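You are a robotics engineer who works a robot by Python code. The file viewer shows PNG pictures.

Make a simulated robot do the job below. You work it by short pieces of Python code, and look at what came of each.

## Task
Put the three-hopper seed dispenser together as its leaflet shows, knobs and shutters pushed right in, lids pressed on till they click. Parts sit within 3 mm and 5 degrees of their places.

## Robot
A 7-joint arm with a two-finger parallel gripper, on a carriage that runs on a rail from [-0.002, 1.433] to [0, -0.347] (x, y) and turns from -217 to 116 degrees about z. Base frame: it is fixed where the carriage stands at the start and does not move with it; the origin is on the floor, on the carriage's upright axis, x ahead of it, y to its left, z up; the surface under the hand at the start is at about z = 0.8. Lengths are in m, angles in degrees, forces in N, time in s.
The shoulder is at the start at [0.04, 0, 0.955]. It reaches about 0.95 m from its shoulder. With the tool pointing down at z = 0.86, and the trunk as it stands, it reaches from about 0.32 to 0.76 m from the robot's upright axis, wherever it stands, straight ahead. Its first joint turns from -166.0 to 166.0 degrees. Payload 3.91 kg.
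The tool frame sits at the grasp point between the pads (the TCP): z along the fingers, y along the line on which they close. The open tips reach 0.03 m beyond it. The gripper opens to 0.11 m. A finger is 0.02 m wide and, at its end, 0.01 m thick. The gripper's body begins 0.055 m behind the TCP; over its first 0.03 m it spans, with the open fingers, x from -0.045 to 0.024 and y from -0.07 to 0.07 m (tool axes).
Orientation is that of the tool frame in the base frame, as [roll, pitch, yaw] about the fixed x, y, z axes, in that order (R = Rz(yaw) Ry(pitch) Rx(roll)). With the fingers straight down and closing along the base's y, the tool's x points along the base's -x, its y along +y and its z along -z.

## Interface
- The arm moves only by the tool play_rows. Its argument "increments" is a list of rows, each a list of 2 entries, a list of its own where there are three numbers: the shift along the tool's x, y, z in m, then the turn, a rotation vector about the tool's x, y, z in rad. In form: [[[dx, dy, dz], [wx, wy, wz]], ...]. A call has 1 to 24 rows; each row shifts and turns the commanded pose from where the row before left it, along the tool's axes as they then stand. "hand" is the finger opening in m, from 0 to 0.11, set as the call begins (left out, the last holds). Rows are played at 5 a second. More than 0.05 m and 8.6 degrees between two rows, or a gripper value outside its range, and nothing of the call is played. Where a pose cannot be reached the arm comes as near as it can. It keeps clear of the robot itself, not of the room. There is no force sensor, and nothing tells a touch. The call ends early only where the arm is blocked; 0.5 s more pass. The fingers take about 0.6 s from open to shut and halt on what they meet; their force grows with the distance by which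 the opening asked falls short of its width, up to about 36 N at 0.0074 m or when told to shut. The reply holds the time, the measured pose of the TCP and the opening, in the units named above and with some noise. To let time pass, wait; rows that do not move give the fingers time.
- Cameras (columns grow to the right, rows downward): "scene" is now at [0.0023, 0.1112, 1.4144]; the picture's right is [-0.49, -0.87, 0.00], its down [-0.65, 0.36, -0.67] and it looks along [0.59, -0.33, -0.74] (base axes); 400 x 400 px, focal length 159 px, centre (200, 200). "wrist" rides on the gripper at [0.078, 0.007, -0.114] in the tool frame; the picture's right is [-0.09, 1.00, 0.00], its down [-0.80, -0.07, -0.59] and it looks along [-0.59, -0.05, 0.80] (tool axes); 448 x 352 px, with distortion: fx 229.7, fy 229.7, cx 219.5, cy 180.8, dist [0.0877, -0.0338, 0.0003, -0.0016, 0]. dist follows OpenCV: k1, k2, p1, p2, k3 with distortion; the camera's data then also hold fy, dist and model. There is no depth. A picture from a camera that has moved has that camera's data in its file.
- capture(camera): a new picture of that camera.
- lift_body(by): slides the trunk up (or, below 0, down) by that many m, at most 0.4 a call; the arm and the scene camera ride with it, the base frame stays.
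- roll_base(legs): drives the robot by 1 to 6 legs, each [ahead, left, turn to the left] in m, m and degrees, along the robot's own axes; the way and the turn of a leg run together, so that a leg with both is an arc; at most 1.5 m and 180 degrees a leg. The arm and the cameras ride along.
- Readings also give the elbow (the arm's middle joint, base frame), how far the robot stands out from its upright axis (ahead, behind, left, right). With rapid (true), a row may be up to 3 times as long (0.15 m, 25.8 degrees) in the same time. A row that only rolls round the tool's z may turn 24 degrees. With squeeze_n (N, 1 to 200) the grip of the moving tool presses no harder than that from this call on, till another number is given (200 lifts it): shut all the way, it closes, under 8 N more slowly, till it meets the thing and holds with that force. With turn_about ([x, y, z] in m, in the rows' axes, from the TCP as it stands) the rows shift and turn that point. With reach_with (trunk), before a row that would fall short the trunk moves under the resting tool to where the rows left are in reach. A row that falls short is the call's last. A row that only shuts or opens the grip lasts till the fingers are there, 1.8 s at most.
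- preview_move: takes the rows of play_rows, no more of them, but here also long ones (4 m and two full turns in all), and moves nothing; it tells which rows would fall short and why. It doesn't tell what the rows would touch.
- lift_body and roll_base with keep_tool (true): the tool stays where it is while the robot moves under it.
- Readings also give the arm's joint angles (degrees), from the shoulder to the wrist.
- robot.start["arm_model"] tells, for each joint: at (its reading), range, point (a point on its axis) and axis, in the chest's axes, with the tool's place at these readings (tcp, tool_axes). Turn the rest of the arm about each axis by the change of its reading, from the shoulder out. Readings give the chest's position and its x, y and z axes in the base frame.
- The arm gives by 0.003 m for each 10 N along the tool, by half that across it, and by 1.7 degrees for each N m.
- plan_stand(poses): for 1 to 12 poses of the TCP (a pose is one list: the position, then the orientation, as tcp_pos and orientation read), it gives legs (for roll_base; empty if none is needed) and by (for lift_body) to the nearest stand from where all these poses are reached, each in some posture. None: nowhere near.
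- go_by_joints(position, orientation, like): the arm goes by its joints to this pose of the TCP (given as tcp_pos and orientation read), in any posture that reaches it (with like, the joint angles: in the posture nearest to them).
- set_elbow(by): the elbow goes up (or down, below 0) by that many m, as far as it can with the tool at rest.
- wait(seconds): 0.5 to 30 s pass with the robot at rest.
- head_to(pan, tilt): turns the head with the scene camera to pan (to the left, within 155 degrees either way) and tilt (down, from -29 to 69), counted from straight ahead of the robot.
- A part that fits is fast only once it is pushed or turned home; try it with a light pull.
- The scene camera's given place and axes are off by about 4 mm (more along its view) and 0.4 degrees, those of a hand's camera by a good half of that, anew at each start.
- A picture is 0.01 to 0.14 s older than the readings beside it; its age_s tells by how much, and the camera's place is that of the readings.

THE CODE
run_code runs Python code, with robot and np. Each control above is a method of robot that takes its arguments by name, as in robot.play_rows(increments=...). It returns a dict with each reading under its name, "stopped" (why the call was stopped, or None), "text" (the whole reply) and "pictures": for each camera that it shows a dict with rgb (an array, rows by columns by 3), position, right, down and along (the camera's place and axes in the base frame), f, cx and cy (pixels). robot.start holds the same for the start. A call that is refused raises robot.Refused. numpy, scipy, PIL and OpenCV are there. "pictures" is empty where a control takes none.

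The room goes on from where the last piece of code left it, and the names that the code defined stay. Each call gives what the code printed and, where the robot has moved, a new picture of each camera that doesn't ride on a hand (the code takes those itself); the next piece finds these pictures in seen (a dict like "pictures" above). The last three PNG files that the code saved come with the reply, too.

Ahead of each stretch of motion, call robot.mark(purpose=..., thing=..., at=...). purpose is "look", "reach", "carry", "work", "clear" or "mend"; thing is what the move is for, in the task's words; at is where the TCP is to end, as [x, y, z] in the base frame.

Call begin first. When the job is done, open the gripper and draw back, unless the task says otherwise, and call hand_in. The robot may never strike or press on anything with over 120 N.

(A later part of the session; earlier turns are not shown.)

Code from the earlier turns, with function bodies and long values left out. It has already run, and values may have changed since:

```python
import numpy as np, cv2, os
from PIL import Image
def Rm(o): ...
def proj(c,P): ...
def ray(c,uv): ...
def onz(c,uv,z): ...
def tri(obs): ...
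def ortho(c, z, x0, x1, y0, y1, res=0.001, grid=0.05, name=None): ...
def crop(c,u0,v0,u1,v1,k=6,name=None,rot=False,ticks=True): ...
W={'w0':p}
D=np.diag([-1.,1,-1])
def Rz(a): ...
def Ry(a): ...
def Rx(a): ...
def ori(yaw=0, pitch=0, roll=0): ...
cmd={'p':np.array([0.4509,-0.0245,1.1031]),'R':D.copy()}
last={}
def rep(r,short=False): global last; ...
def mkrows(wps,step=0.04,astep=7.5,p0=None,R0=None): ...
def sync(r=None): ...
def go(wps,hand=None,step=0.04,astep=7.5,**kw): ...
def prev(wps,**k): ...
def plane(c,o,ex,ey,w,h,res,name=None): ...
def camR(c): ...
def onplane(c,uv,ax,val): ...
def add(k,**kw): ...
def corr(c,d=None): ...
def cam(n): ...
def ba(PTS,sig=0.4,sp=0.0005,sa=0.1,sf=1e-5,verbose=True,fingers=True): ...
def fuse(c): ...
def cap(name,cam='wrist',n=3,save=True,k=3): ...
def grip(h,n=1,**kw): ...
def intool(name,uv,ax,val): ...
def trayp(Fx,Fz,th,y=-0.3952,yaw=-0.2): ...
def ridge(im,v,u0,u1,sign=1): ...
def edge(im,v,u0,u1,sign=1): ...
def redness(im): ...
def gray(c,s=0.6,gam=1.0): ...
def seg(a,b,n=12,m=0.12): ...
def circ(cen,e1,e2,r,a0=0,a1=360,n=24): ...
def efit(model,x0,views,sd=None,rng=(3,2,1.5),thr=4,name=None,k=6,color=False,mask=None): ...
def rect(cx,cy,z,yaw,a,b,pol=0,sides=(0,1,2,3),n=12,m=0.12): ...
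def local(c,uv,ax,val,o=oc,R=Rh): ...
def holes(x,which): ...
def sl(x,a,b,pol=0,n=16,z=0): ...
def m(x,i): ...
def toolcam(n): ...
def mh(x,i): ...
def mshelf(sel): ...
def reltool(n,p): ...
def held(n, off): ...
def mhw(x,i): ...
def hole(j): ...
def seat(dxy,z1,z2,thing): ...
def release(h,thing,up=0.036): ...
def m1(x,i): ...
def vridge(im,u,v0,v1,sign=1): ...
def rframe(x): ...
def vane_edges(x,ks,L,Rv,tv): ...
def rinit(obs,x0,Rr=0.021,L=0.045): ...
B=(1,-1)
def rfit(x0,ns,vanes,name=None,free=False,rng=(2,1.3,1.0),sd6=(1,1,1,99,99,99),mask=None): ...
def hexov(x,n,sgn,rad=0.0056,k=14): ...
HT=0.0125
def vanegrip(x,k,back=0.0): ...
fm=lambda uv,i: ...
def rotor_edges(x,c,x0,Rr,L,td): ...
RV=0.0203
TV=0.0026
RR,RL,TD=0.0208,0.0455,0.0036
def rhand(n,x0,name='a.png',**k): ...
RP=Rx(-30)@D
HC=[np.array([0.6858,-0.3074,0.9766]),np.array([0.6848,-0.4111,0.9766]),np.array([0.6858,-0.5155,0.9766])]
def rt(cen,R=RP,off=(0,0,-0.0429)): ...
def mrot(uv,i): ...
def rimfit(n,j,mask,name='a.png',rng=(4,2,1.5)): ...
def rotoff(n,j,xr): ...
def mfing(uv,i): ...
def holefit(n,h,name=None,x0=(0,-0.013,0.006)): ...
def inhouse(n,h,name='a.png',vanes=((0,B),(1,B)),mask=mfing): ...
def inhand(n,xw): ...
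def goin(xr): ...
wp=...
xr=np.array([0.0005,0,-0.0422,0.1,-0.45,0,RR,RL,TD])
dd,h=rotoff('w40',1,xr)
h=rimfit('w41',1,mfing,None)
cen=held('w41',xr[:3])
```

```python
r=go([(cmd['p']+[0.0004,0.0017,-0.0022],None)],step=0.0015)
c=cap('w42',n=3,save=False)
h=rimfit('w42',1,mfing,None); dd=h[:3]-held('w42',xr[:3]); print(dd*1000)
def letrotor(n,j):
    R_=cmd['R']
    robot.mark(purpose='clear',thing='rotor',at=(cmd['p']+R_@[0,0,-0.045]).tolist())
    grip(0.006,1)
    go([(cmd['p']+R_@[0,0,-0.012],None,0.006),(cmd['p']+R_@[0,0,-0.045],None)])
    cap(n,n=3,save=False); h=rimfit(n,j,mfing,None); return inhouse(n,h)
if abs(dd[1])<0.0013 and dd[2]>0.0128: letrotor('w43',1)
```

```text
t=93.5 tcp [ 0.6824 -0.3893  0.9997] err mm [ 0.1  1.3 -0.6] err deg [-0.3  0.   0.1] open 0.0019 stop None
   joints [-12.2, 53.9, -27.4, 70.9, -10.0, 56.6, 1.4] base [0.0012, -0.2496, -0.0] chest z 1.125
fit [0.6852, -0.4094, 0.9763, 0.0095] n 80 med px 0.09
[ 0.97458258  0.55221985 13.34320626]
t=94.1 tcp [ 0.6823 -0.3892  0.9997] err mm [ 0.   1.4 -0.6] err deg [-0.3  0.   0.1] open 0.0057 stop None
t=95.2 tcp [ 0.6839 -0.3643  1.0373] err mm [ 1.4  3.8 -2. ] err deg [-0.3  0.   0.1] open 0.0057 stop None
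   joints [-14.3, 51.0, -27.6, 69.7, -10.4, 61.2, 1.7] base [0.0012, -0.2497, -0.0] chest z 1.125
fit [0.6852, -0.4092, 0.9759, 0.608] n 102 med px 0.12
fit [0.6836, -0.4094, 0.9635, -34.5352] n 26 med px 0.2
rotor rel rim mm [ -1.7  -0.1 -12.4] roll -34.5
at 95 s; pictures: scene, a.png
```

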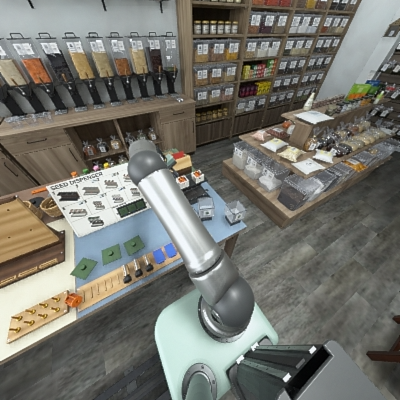

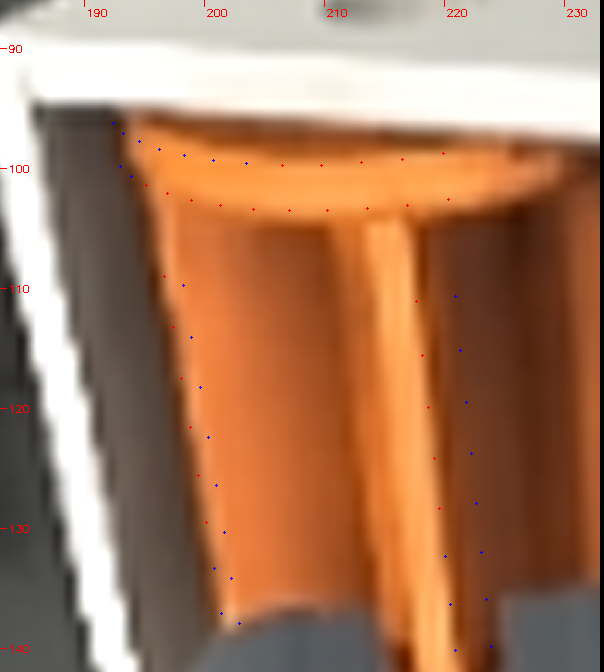

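```python
h=rimfit('w43',1,mfing,None)
def inhouse(n,h,name='a.png',vanes=((0,B),(1,B)),mask=mfing,roll=-30):
    c=cam(n)
    def m(x,i):
        xx=[*x[:3],h[3],0,x[3]]; o,R=rframe(xx)
        L=vane_edges(xx,vanes,RL,RV,TV); return [(a,b,-1 if i%2==0 else 1) for i,(a,b,_) in enumerate(L)]
    x=efit(m,[*(h[:3]-[0,0,0.0135]),roll],[c],sd=[1e-5,0.0002,0.0002,20],mask=mask,name=name,k=12,rng=(4,2,1.3))
    print('roll',x[3].round(1)); return x
inhouse('w43',h,'c.png')
r3=rfit([0.379,0.2405,0.828,42.3,12,19.5],['w29','w37'],[[(0,B),(-1,B)],[]],'b.png',rng=(4,3,2,1.3,1))
```

```text
fit [0.6852, -0.4092, 0.9759, 0.608] n 102 med px 0.12
fit [0.6852, -0.4091, 0.9623, -24.586] n 16 med px 0.18
roll -24.6
fit [0.379, 0.2403, 0.8271, 41.0148, 10.2738, 17.4445, 0.0208, 0.0455, 0.0036] n 106 med px 0.23
at 95 s; pictures: c.png, b.png
```

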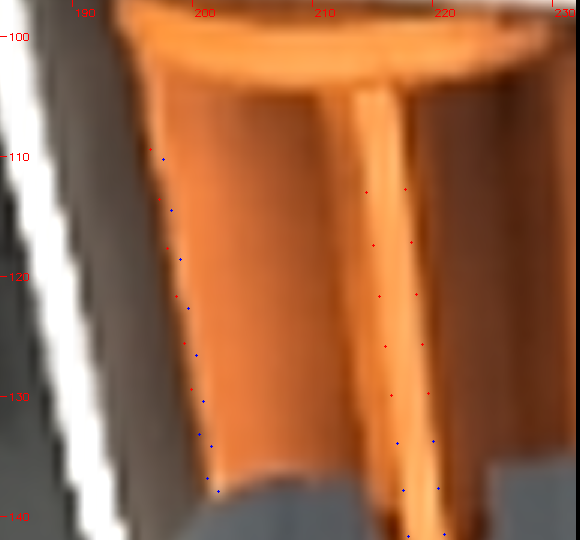

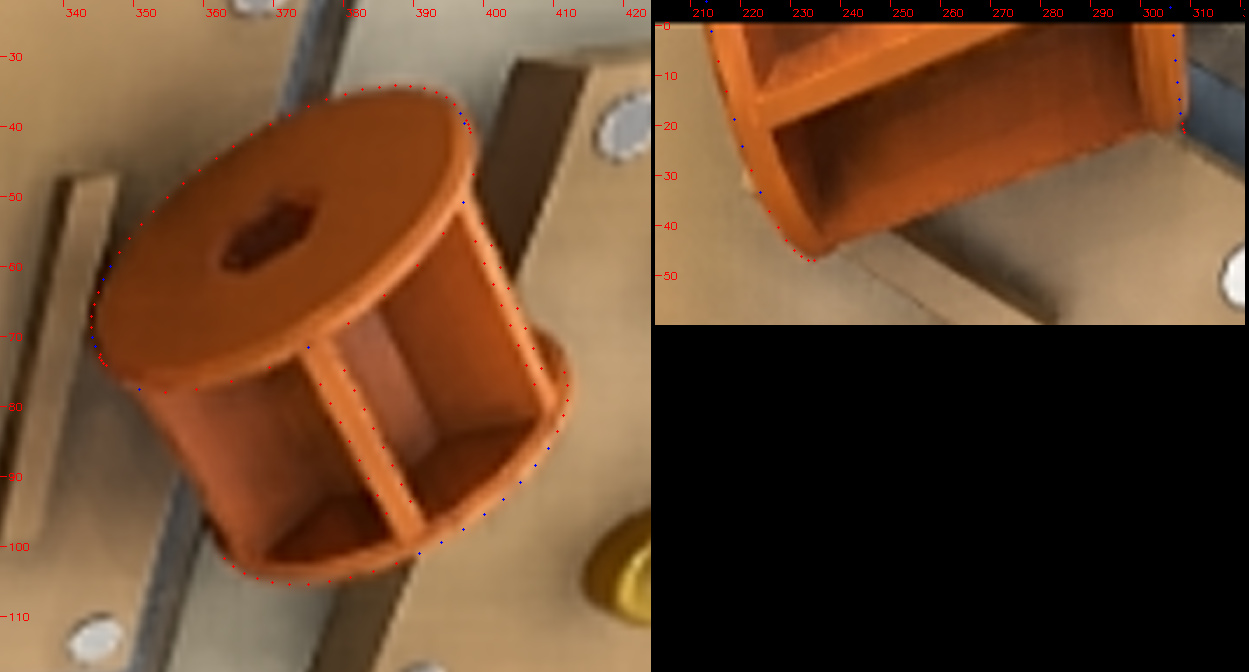

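```python
h3=rimfit('w36',2,mfing,None); inhouse('w36',h3,'a.png')
h3=rimfit('w39',2,None,None); inhouse('w39',h3,'b.png',vanes=((0,B),),mask=None)
h3=rimfit('w43',2,None,None); inhouse('w43',h3,None,vanes=((0,B),),mask=None)
Image.fromarray(np.concatenate([crop(W[n],175,80,265,165,8) for n in('w36','w43')],1)).save('c.png')
```

```text
fit [0.6859, -0.5149, 0.9768, -0.0686] n 108 med px 0.12
fit [0.6859, -0.5148, 0.9632, -30.7223] n 16 med px 0.23
roll -30.7
fit [0.6851, -0.5128, 0.9784, 0.1434] n 158 med px 0.2
fit [0.6851, -0.5128, 0.9649, -31.4327] n 16 med px 0.14
roll -31.4
fit [0.6859, -0.5135, 0.9762, 0.2969] n 157 med px 0.23
fit [0.6859, -0.5135, 0.9627, -31.511] n 16 med px 0.16
roll -31.5
at 95 s; pictures: a.png, b.png, c.png
```

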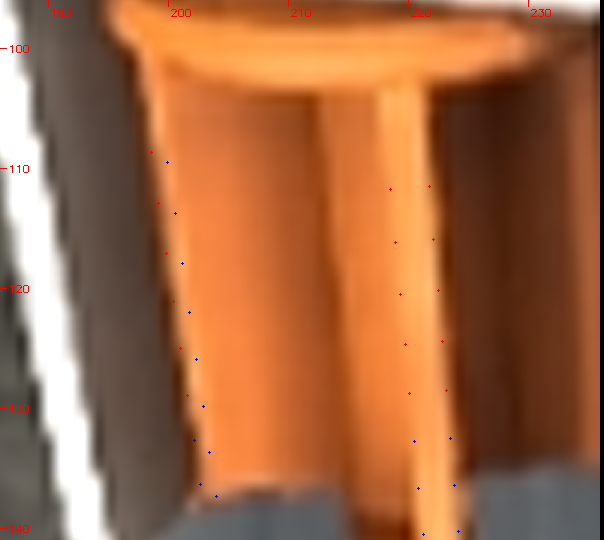

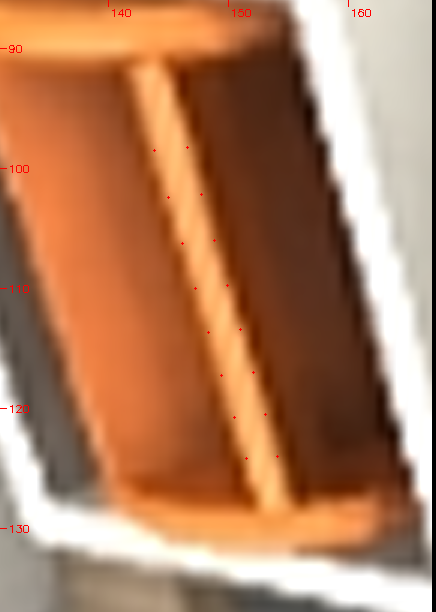

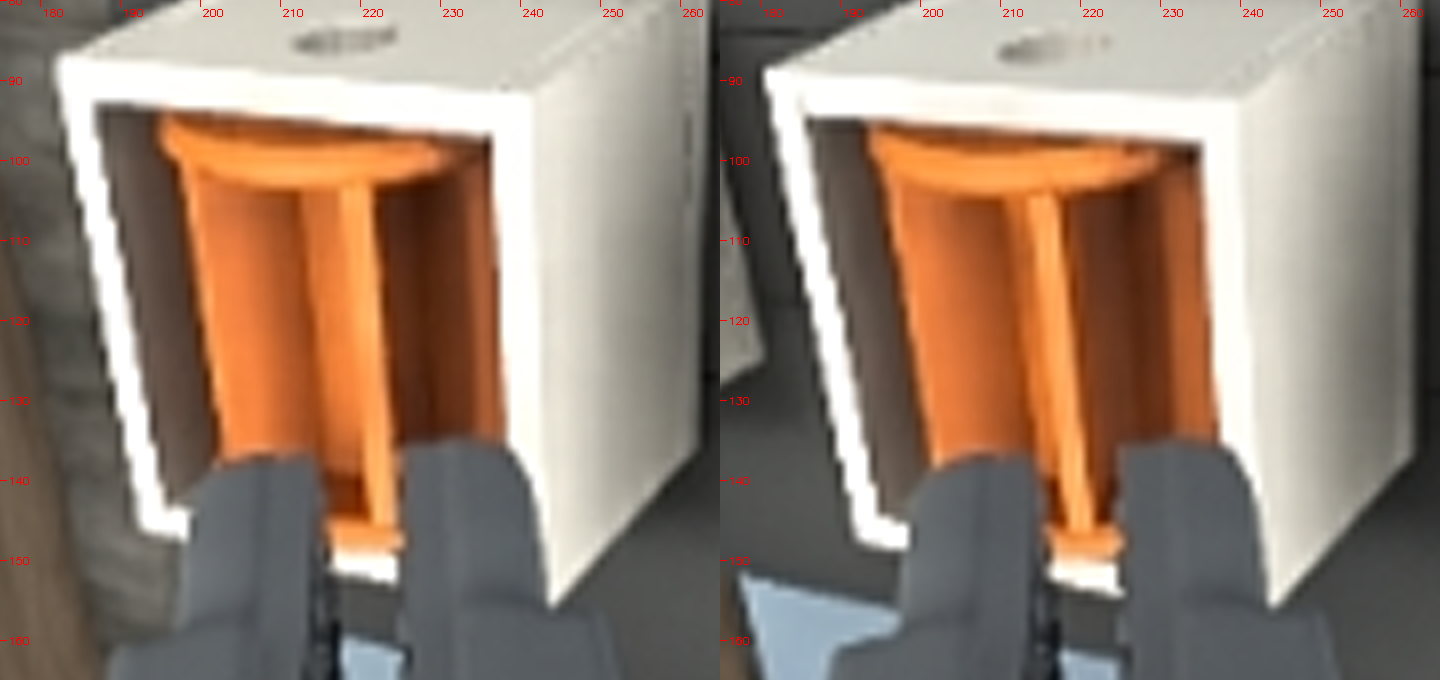

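```python
h=rimfit('w43',1,mfing,None)
seatc=h[:3]-[0,0,0.0137]; rel=reltool('w43',seatc); print(rel)
robot.mark(purpose='mend',thing='rotor',at=(seatc+RP@[0,0,-0.0422]).tolist())
step=cmd['R']@D@np.array([0,rel[1]+0.0008,rel[2]+0.0422+0.006])
r=go([(cmd['p']+step,None)],hand=0.009,step=0.012)
c=cap('w44',n=3,save=False)
h=rimfit('w44',1,mfing,None); seatc=h[:3]-[0,0,0.0137]; rel=reltool('w44',seatc); print(rel)
Image.fromarray(np.concatenate([crop(W[n],175,80,265,165,8) for n in('w35','w44')],1)).save('c.png')
```

```text
fit [0.6852, -0.4092, 0.9759, 0.608] n 102 med px 0.12
[ 0.00184268 -0.00071654 -0.08726102]
t=96.2 tcp [ 0.6826 -0.3834  1.0073] err mm [0.3 4.1 1.9] err deg [-0.3 -0.1  0.1] open 0.0088 stop None
   joints [-12.4, 53.2, -27.2, 70.7, -10.2, 57.3, 1.5] base [0.0012, -0.2496, -0.0] chest z 1.1233
fit [0.6843, -0.4082, 0.9769, 0.49] n 79 med px 0.1
[ 0.00158068  0.00050046 -0.05079426]
at 96 s; pictures: scene, c.png
```

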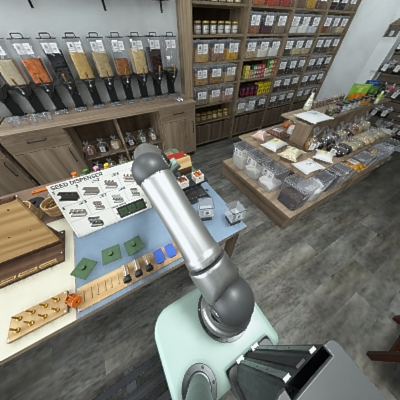

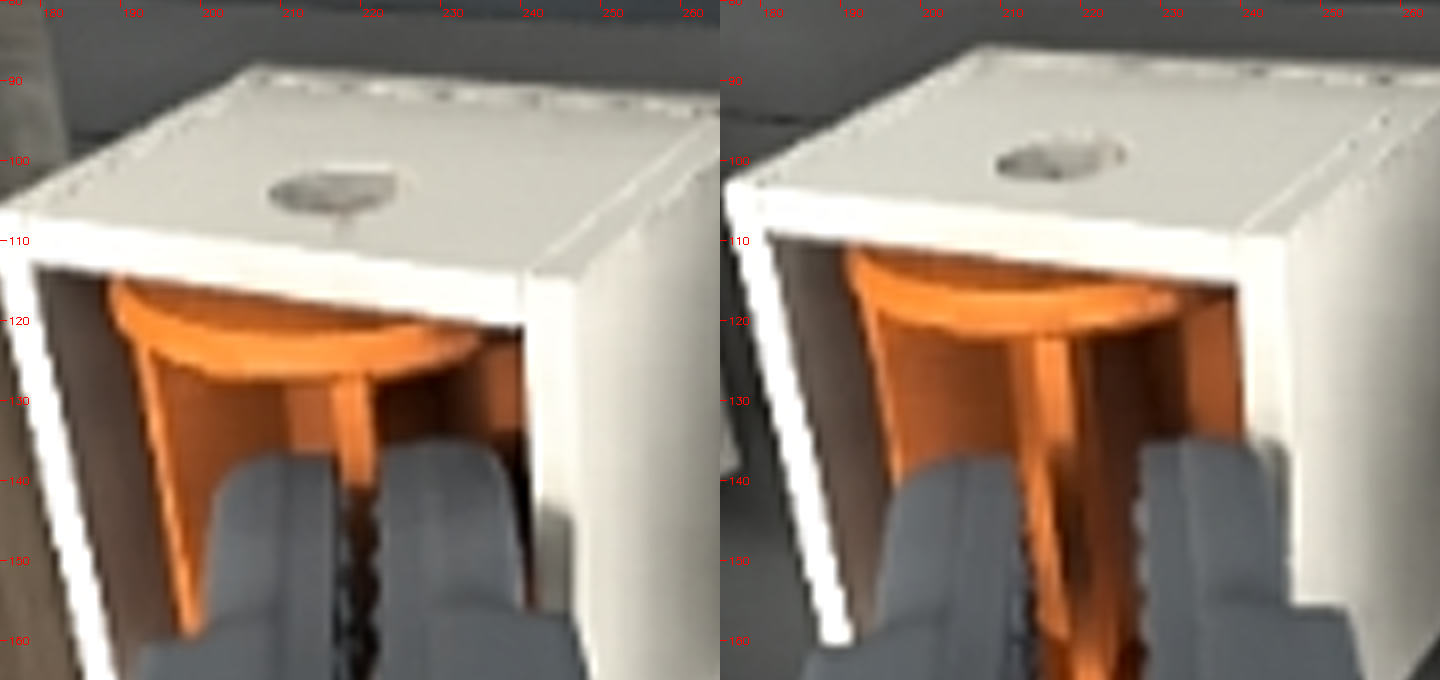

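```python
r=go([(cmd['p']+cmd['R']@D@np.array([0,0.0003,-0.0075]),None)],step=0.004)
grip(0.0)
r=go([(cmd['p']+[0,0,-0.0015],None)])
c=cap('w45',n=3,save=False)
h=rimfit('w45',1,mfing,None); seatc=h[:3]-[0,0,0.0137]; rel=reltool('w45',seatc); print(rel)
Image.fromarray(np.concatenate([crop(W[n],175,80,265,165,8) for n in('w35','w45')],1)).save('c.png')
```

```text
t=96.8 tcp [ 0.6825 -0.3834  1.0072] err mm [0.2 7.6 8.5] err deg [-0.  -0.4 -0. ] open 0.0085 stop None
   joints [-12.2, 53.3, -27.0, 70.7, -10.1, 57.2, 1.4] base [0.0012, -0.2495, -0.0] chest z 1.1239
clock: 96.8
tcp_pos: [0.6825, -0.3834, 1.0072]
orientation: [-150.0, 0.4, 179.6]
opening: 0.0085
joint angles: [-12.2, 53.3, -27.0, 70.7, -10.1, 57.2, 1.4]
elbow: [0.3605, -0.2012, 1.3245]
joints allow a turn about the tool's z of: [200.0, -190.0]
trunk travel left (down, up): [-0.57, 0.02]
robot x, y, heading: [0.0012, -0.2495, -0.0]
stands out: [0.728, 0.209, 1.895, 0.306]
chest position: [-0.0013, -0.249, 1.1239]
chest axes: [[1.0, -0.0012, 0.0013], [0.0012, 1.0, -0.0008], [-0.0013, 0.0008, 1.0]]
head pan, tilt: [-29.0, 47.7]
t=97.4 tcp [ 0.683  -0.3855  1.0018] err mm [0.7 5.5 3.1] err deg [-0.4 -0.3  0.1] open 0.0001 stop None
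t=97.9 tcp [ 0.6831 -0.3855  1.002 ] err mm [0.8 5.5 4.8] err deg [-0.2 -0.1  0.2] open 0.0001 stop None
   joints [-12.1, 53.7, -27.1, 70.8, -10.2, 56.8, 1.4] base [0.0012, -0.2496, -0.0] chest z 1.1251
fit [0.6853, -0.4099, 0.9768, 0.2306] n 76 med px 0.09
[ 0.00213568 -0.00092254 -0.04580676]
at 98 s; pictures: scene, c.png
```

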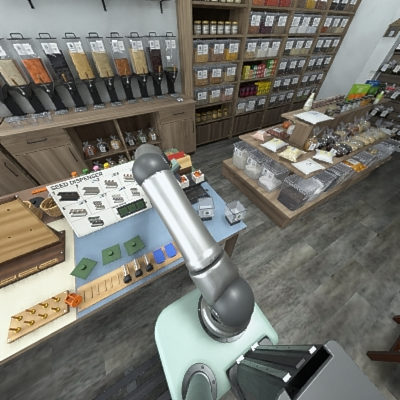

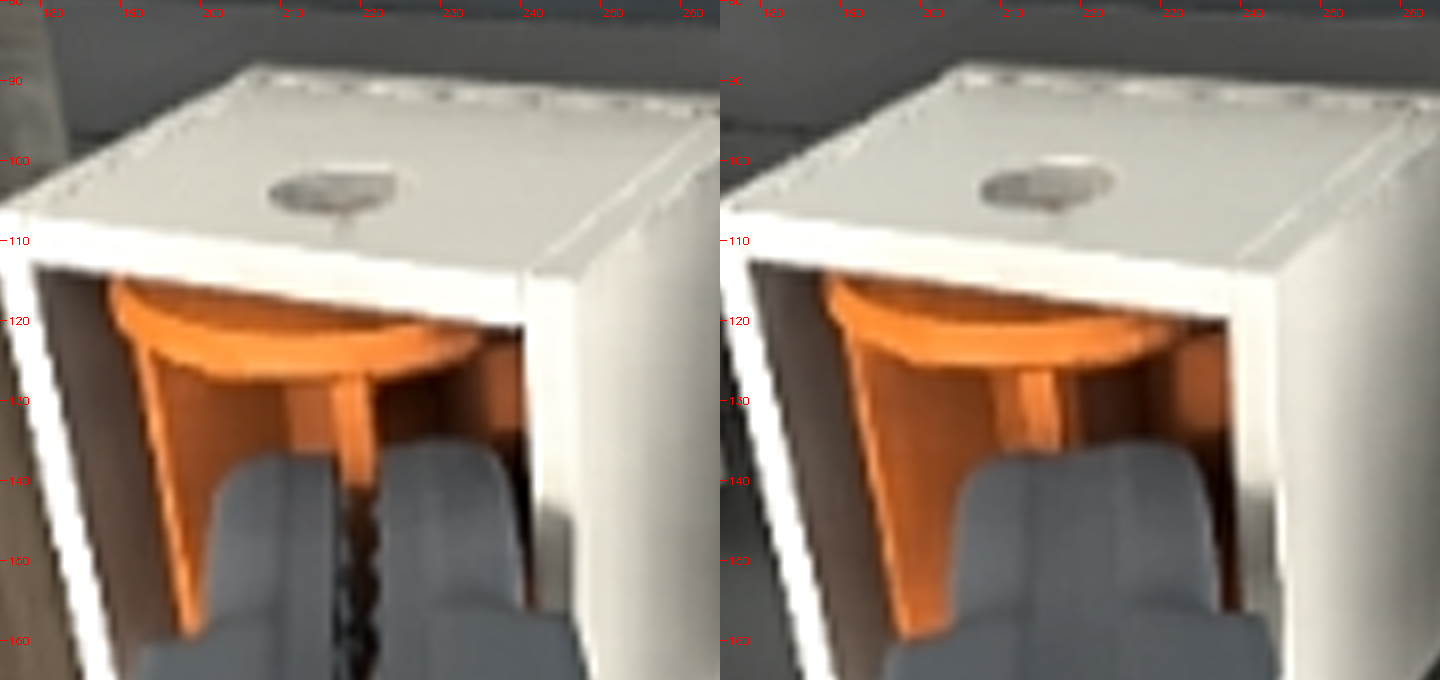

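```python
pm=W['w45']['tf']
r=go([(pm+cmd['R']@D@np.array([0,-0.0016,0.003])-[0.0003,0.0025,-0.0005],None)])
grip(0.0075)
c=cap('w46',n=3,save=False)
h=rimfit('w46',1,mfing,None); seatc=h[:3]-[0,0,0.0137]; rel=reltool('w46',seatc); print(rel)
Image.fromarray(np.concatenate([crop(W[n],175,80,265,165,8) for n in('w35','w46')],1)).save('c.png')
```

```text
t=98.6 tcp [ 0.6833 -0.3888  1.0051] err mm [ 0.4 -0.4 -1. ] err deg [-0.1  0.   0.2] open 0.0001 stop None
   joints [-12.1, 53.3, -27.1, 70.7, -10.3, 57.3, 1.1] base [0.0012, -0.2497, -0.0] chest z 1.124
t=99.4 tcp [ 0.6843 -0.3865  1.0055] err mm [ 1.4  1.9 -0.6] err deg [-0.1  0.   0.2] open 0.0078 stop None
fit [0.6868, -0.408, 0.9772, -0.092] n 83 med px 0.1
[ 0.00297087  0.00164618 -0.0475616 ]
at 99 s; pictures: scene, c.png
```

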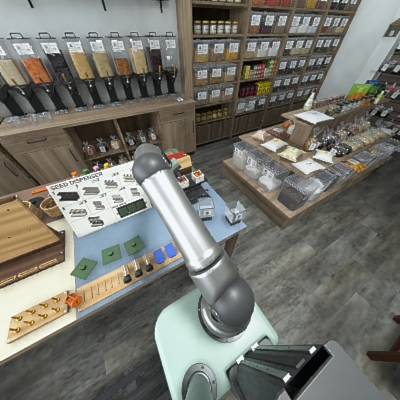

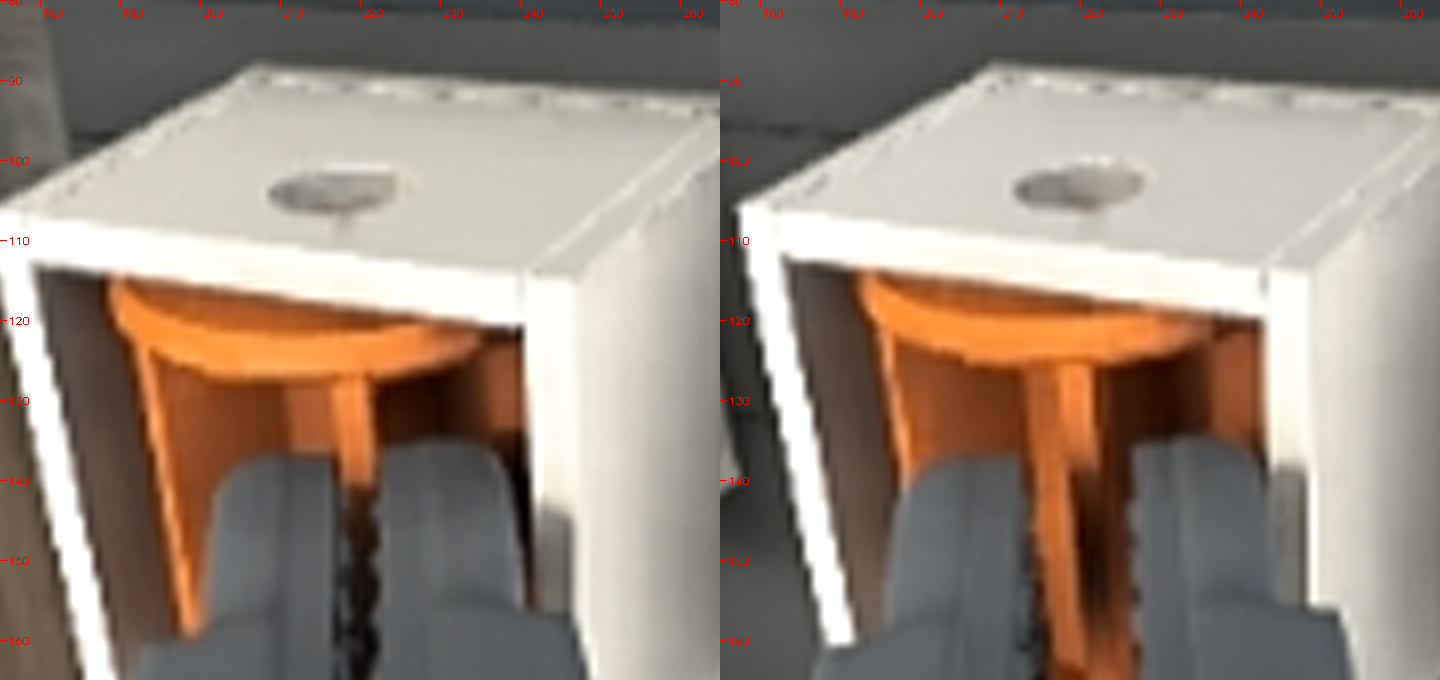

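```python
r=go([(cmd['p']+cmd['R']@D@np.array([0,0.0003,-0.0068]),None)],step=0.004)
grip(0.0)
c=cap('w47',n=3,save=False)
h=rimfit('w47',1,mfing,None); seatc=h[:3]-[0,0,0.0137]; rel=reltool('w47',seatc); print(rel)
Image.fromarray(np.concatenate([crop(W[n],175,80,265,165,8) for n in('w35','w47')],1)).save('c.png')
```

```text
t=100.1 tcp [ 0.6832 -0.3888  0.9998] err mm [ 0.4  2.8 -0.3] err deg [-0.1  0.   0.2] open 0.0078 stop None
   joints [-11.9, 53.8, -27.0, 70.8, -10.2, 56.8, 1.2] base [0.0012, -0.2496, -0.0] chest z 1.1241
t=100.6 tcp [ 0.6832 -0.3887  0.9997] err mm [ 0.4  2.9 -0.4] err deg [-0.1  0.   0.2] open 0.0017 stop None
fit [0.6857, -0.4083, 0.9766, -0.1883] n 79 med px 0.09
[ 0.00273913  0.00077911 -0.04166759]
at 101 s; pictures: scene, c.png
```

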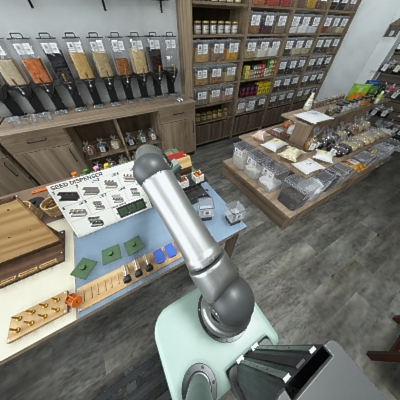

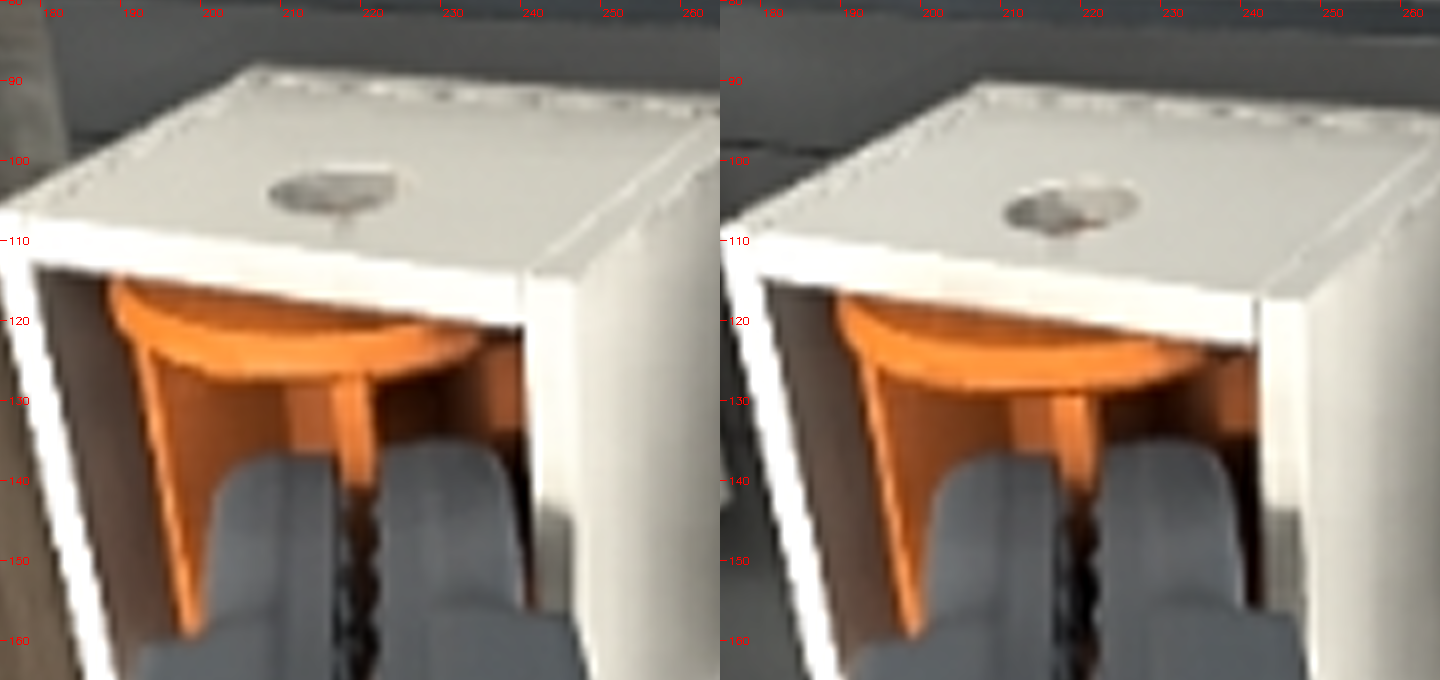

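```python
r=go([(cmd['p']+cmd['R']@D@np.array([0,0.001,-0.0003]),None)])
def letrotor(n,j):
    R_=cmd['R']
    robot.mark(purpose='clear',thing='rotor',at=(cmd['p']+R_@[0,0,-0.045]).tolist())
    grip(0.0065,1)
    go([(cmd['p']+R_@[0,0,-0.012],None,0.006),(cmd['p']+R_@[0,0,-0.045],None)])
    cap(n,n=3,save=False); h=rimfit(n,j,mfing,None); return inhouse(n,h)
letrotor('w48',1)
Image.fromarray(np.concatenate([crop(W[n],175,80,265,165,8) for n in('w36','w48')],1)).save('c.png')
```

```text
t=101.0 tcp [ 0.6821 -0.3894  0.9997] err mm [-0.7  1.4  0.4] err deg [-0.1  0.   0.2] open 0.0017 stop None
   joints [-11.9, 53.8, -27.0, 70.8, -10.2, 56.7, 1.3] base [0.0012, -0.2496, -0.0] chest z 1.1242
t=101.5 tcp [ 0.6827 -0.3894  0.9979] err mm [-0.1  1.4 -1.4] err deg [-0.1  0.1  0.2] open 0.0056 stop None
t=102.6 tcp [ 0.6819 -0.3692  1.0357] err mm [-1.1 -0.9 -2.6] err deg [-0.1  0.   0.2] open 0.0056 stop None
   joints [-13.8, 50.8, -27.2, 70.1, -10.7, 60.9, 1.4] base [0.0012, -0.2496, -0.0] chest z 1.1241
fit [0.6862, -0.4097, 0.976, -0.0584] n 103 med px 0.12
fit [0.6862, -0.4096, 0.9625, -25.3564] n 13 med px 0.12
roll -25.4
at 103 s; pictures: scene, a.png, c.png
```

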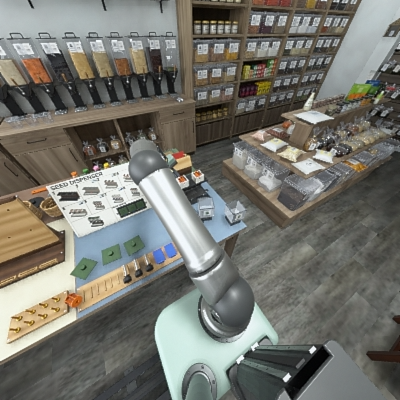

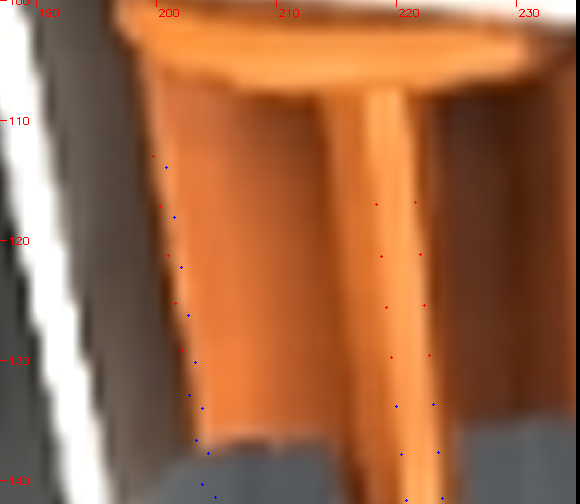

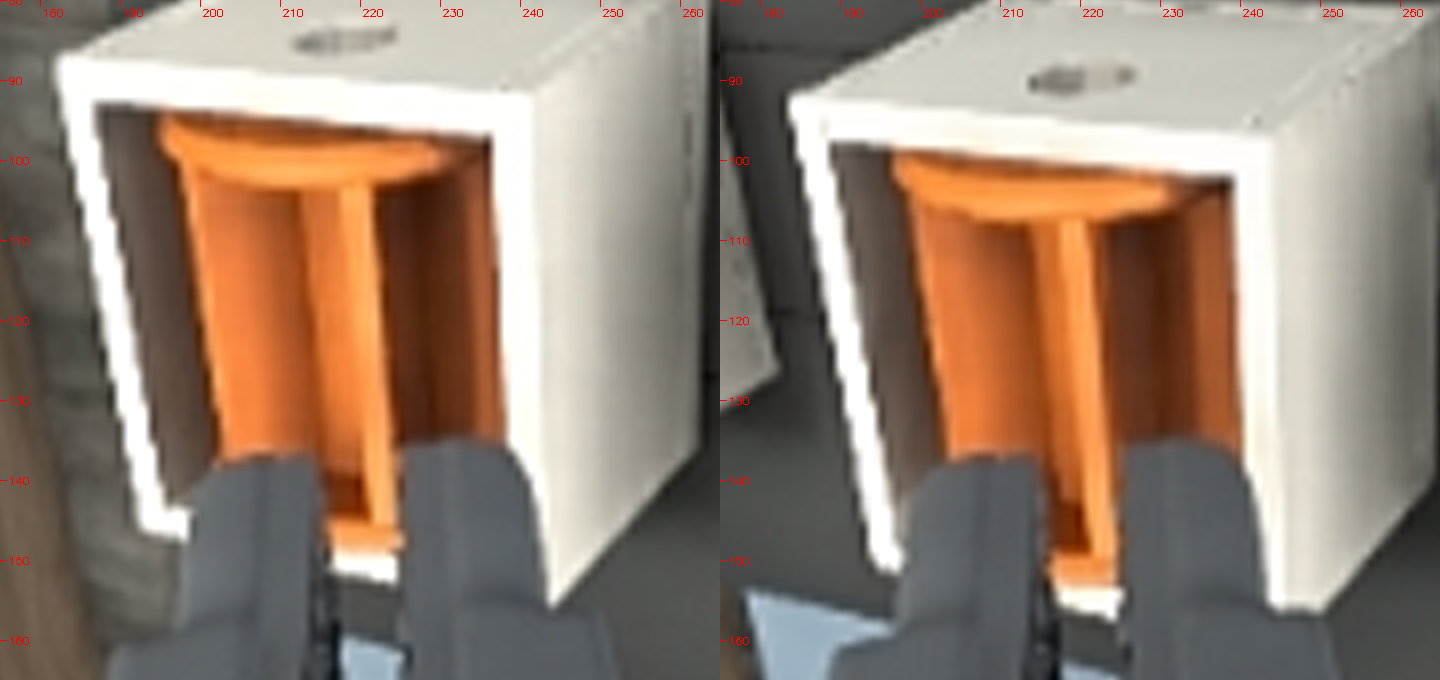

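```python
HT=0.010
g,Rg=vanegrip(r3,0,0.024)
robot.mark(purpose='reach',thing='rotor',at=vanegrip(r3,0)[0].tolist())
wp=[(g+Rg@[0,0,-0.06]+[0.01,-0.03,0.02],Rg),(g,Rg,0.03)]
prev(wp+[(vanegrip(r3,0)[0],None)],step=0.048)
r=go(wp,hand=0.009,step=0.048)
c=cap('w49',n=3)
x0=inhand('w49',r3); print(x0.round(4))
xr=rfit(x0,[toolcam('w49')],[[(0,B),(1,B),(-1,B)]],'a.png',mask=fm,rng=(4,3,2,1.3,1),sd6=(1,1,1,3,3,4))
```

```text
17 every row is in reach
t=106.2 tcp [0.4006 0.2322 0.8844] err mm [ 0.8 -0.8 -2.8] err deg [-0.2  0.3  0.1] open 0.0094 stop None
   joints [-43.1, 58.0, 7.1, 75.4, 15.0, 56.2, -1.7] base [0.0012, -0.2497, -0.0] chest z 1.1241
[-0.0009  0.001  -0.0614 -0.04   -0.2909 -0.0438]
fit [-0.0014, 0.0005, -0.06, 0.3411, 0.4749, 1.0642, 0.0208, 0.0455, 0.0036] n 62 med px 0.15
at 106 s; pictures: scene, w49.png, a.png
```

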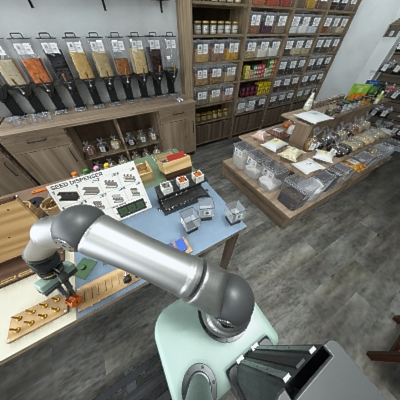

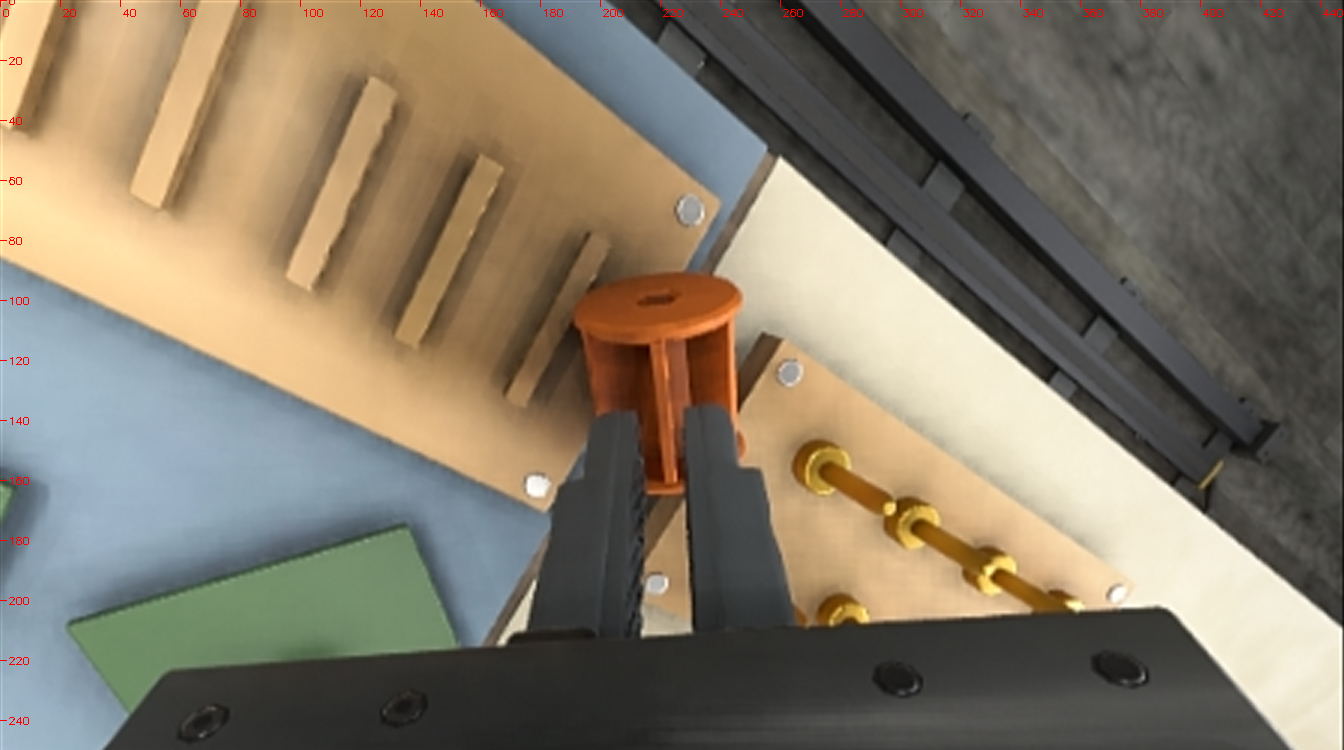

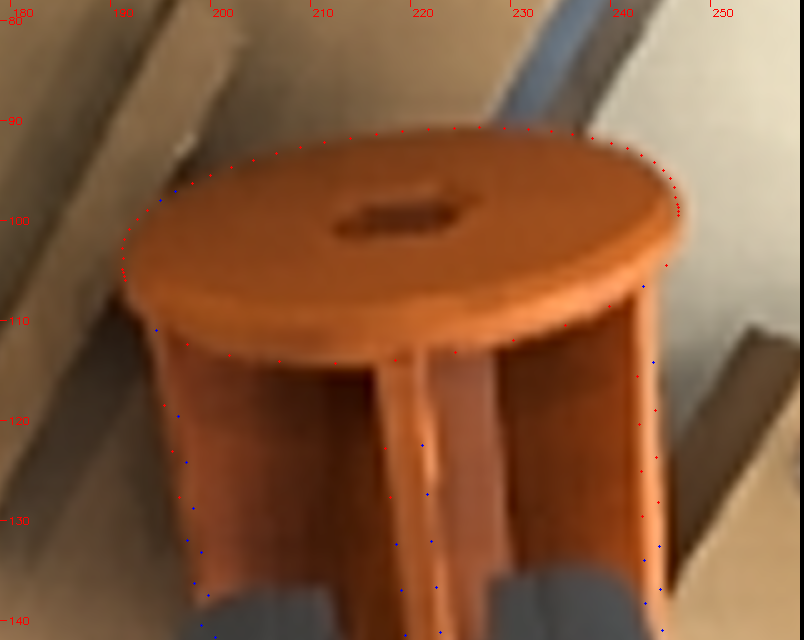

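```python
HT=0.0105
goin(xr)
c=cap('w50',n=2,save=False)
xr=rhand('w50',[0,0,-0.041,0,0,0],'b.png',sd6=(1,1,1,2,2,3))
assert abs(xr[2]+0.0408)<0.003 and abs(xr[1])<0.003
grip(0.0)
assert last['opening']>0.001
robot.mark(purpose='carry',thing='rotor',at=rt(HC[0]-[0,0,0.013])[0].tolist())
wp=[(cmd['p']+[0,0,0.05],None),rt([0.54,-0.08,1.01],Rz(10)@Rx(-18)@D),rt(HC[0]+[-0.02,0.03,0.042]),(*rt(HC[0]+[-0.001,-0.001,0.027],RP,xr[:3]),0.02)]
r=go(wp,step=0.048)
c=cap('w51',n=3)
xr=rhand('w51',xr,'b.png',sd6=(1,1,1,2,2,3))
dd,h=rotoff('w51',0,xr)
```

```text
t=107.2 tcp [0.3941 0.2366 0.8645] err mm [ 1.8  2.2 -4.7] err deg [-0.1  0.2  0.2] open 0.0094 stop None
   joints [-43.5, 59.5, 7.3, 76.0, 15.1, 54.1, -1.9] base [0.0012, -0.2496, -0.0] chest z 1.1241
fit [-0.0005, 0.0011, -0.0407, 0.3106, 0.193, -0.0, 0.0208, 0.0455, 0.0036] n 51 med px 0.18
t=107.8 tcp [0.394  0.2363 0.866 ] err mm [ 1.7  1.9 -3.2] err deg [-0.1  0.2  0.1] open 0.002 stop None
t=111.9 tcp [ 0.6877 -0.2859  1.0374] err mm [ 2.4  3.1 -2. ] err deg [ 0.  -0.2  0.3] open 0.002 stop None
   joints [-20.3, 51.6, -26.3, 68.2, -10.8, 65.1, 7.4] base [0.0012, -0.2496, -0.0] chest z 1.1251
fit [-0.0015, 0.0, -0.0394, 0.0048, -0.1915, -0.0, 0.0208, 0.0455, 0.0036] n 53 med px 0.2
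fit [0.6865, -0.3064, 0.9772, -0.0869] n 73 med px 0.08
rotor [ 0.6859 -0.3056  1.0039] yaw,pitch,roll [  0.4  -0.4 -30. ] rim-rotor mm [  0.6  -0.9 -26.7] rim yaw -0.1
at 112 s; pictures: scene, w51.png, b.png, a.png
```

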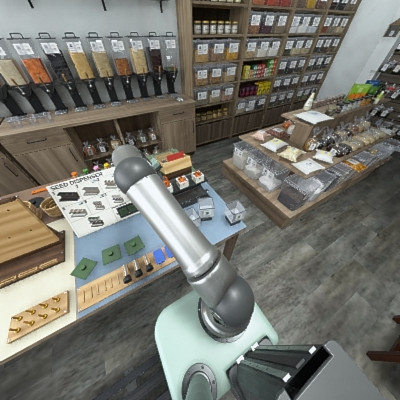

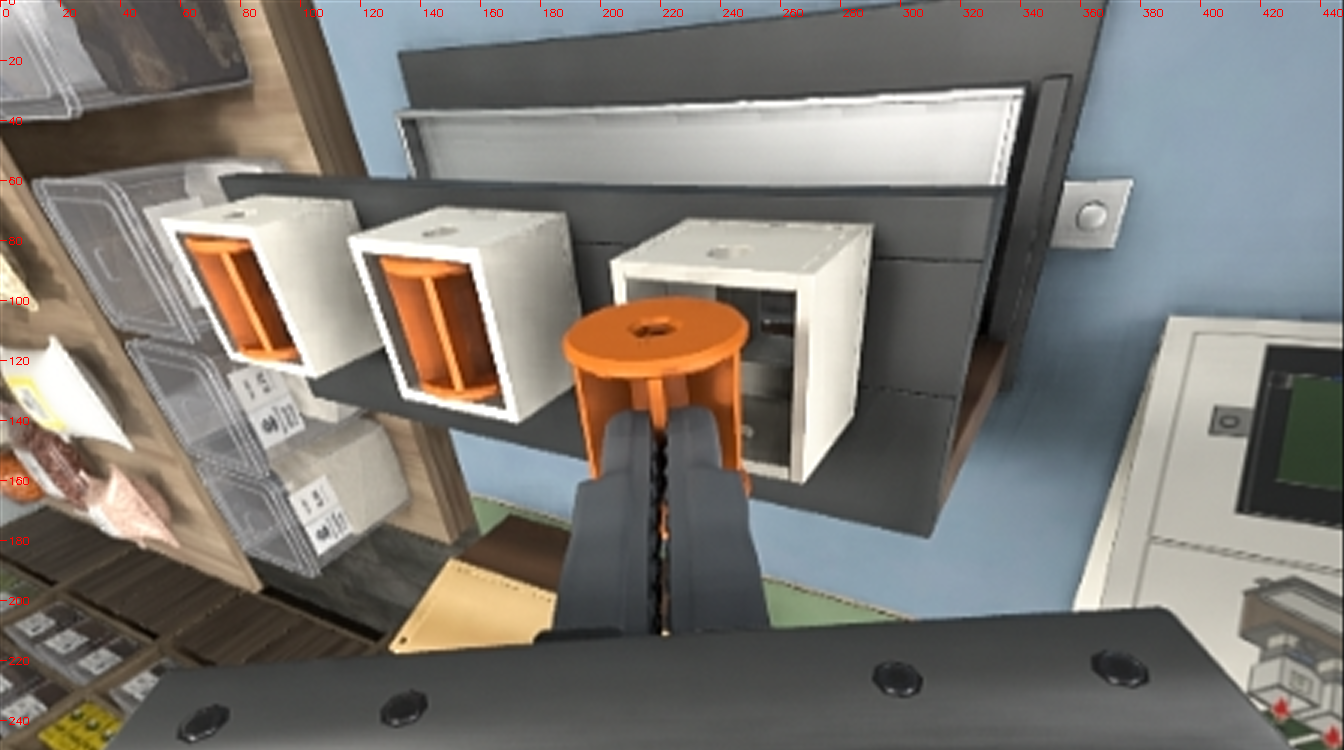

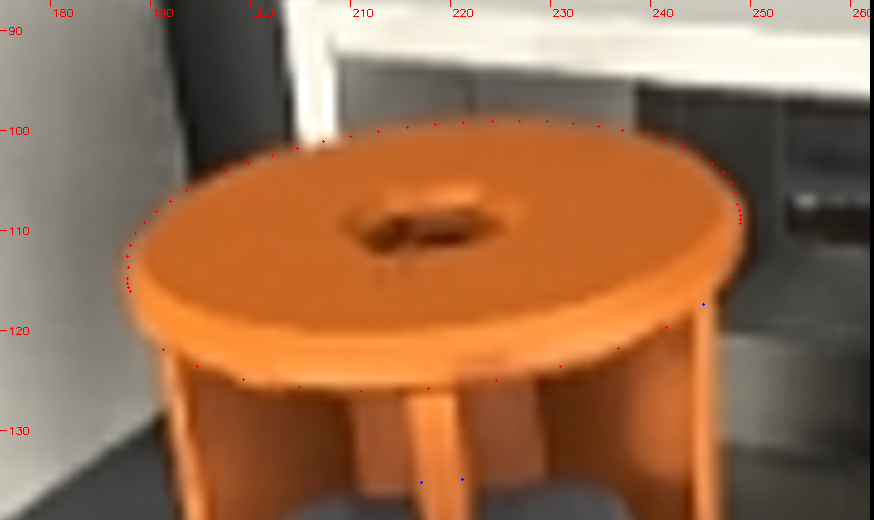

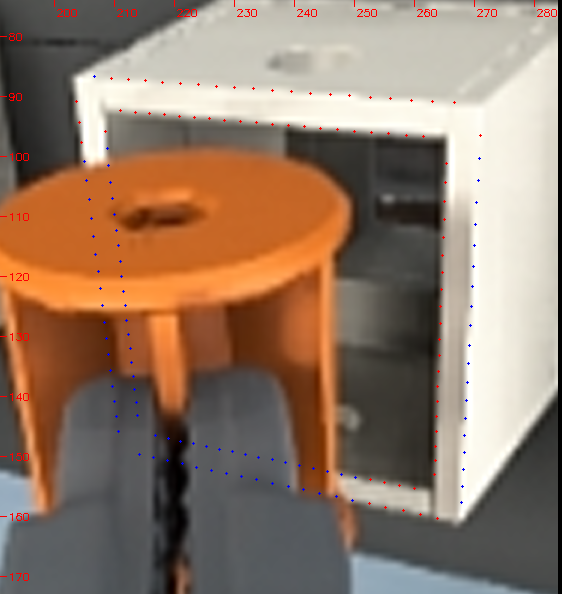

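```python
xr[:3]=[-0.0012,0,-0.040]
r=go([(cmd['p']+[0.0004,-0.0003,-0.012],None,0.004),(cmd['p']+[0.0004,-0.0003,dd[2]-0.0125],None,0.007)])
c=cap('w52',n=3,save=False)
h=rimfit('w52',0,mfing,None); cen=held('w52',xr[:3]); print((h[:3]-cen)*1000)
Image.fromarray(np.concatenate([crop(W[n],175,85,265,165,8) for n in('w35','w52')],1)).save('a.png')
```

```text
t=113.9 tcp [ 0.6875 -0.2882  0.9995] err mm [ 1.8  1.1 -0.7] err deg [ 0.  -0.2  0.2] open 0.002 stop None
   joints [-20.0, 54.4, -25.9, 69.4, -10.6, 61.4, 8.9] base [0.0012, -0.2496, -0.0] chest z 1.1251
fit [0.6868, -0.3055, 0.9776, -0.0584] n 81 med px 0.07
[-0.38863036  1.88722851 12.44578988]
at 114 s; pictures: scene, a.png
```

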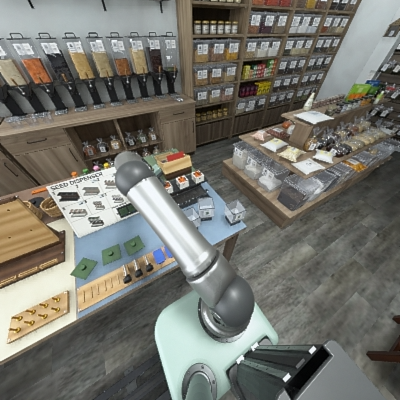

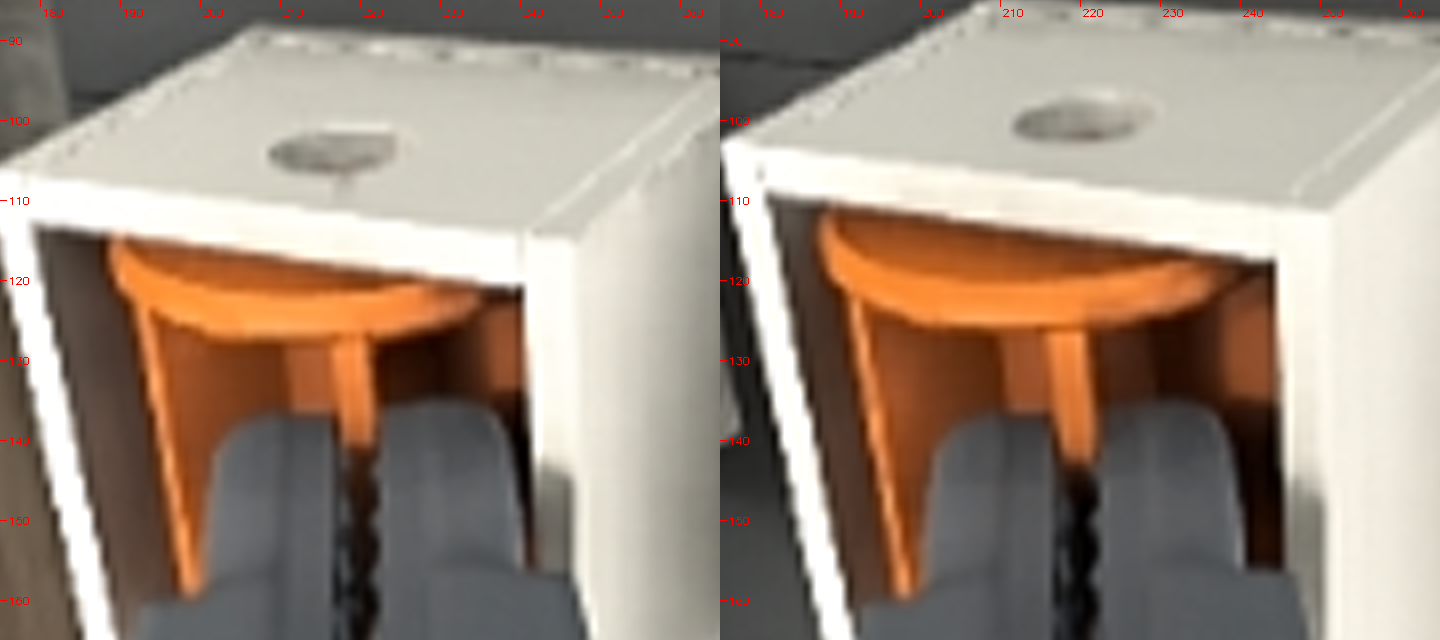

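```python
r=go([(cmd['p']+[-0.0002,0.0022,-0.0003],None),(cmd['p']+[-0.0002,0.0024,-0.002],None)])
c=cap('w53',n=3,save=False)
h=rimfit('w53',0,mfing,None); dd=h[:3]-held('w53',xr[:3]); print(dd*1000)
Image.fromarray(np.concatenate([crop(W[n],175,85,265,165,8) for n in('w35','w53')],1)).save('a.png')
```

```text
t=114.6 tcp [ 0.6858 -0.2859  0.9975] err mm [ 0.3  1.  -0.7] err deg [-0.1 -0.2  0.2] open 0.002 stop None
   joints [-20.3, 54.5, -25.9, 69.6, -10.6, 61.2, 9.2] base [0.0012, -0.2496, -0.0] chest z 1.1251
fit [0.6858, -0.3059, 0.977, -0.0137] n 76 med px 0.07
[ 0.13045648 -0.33722497 14.19653368]
at 115 s; pictures: scene, a.png
```

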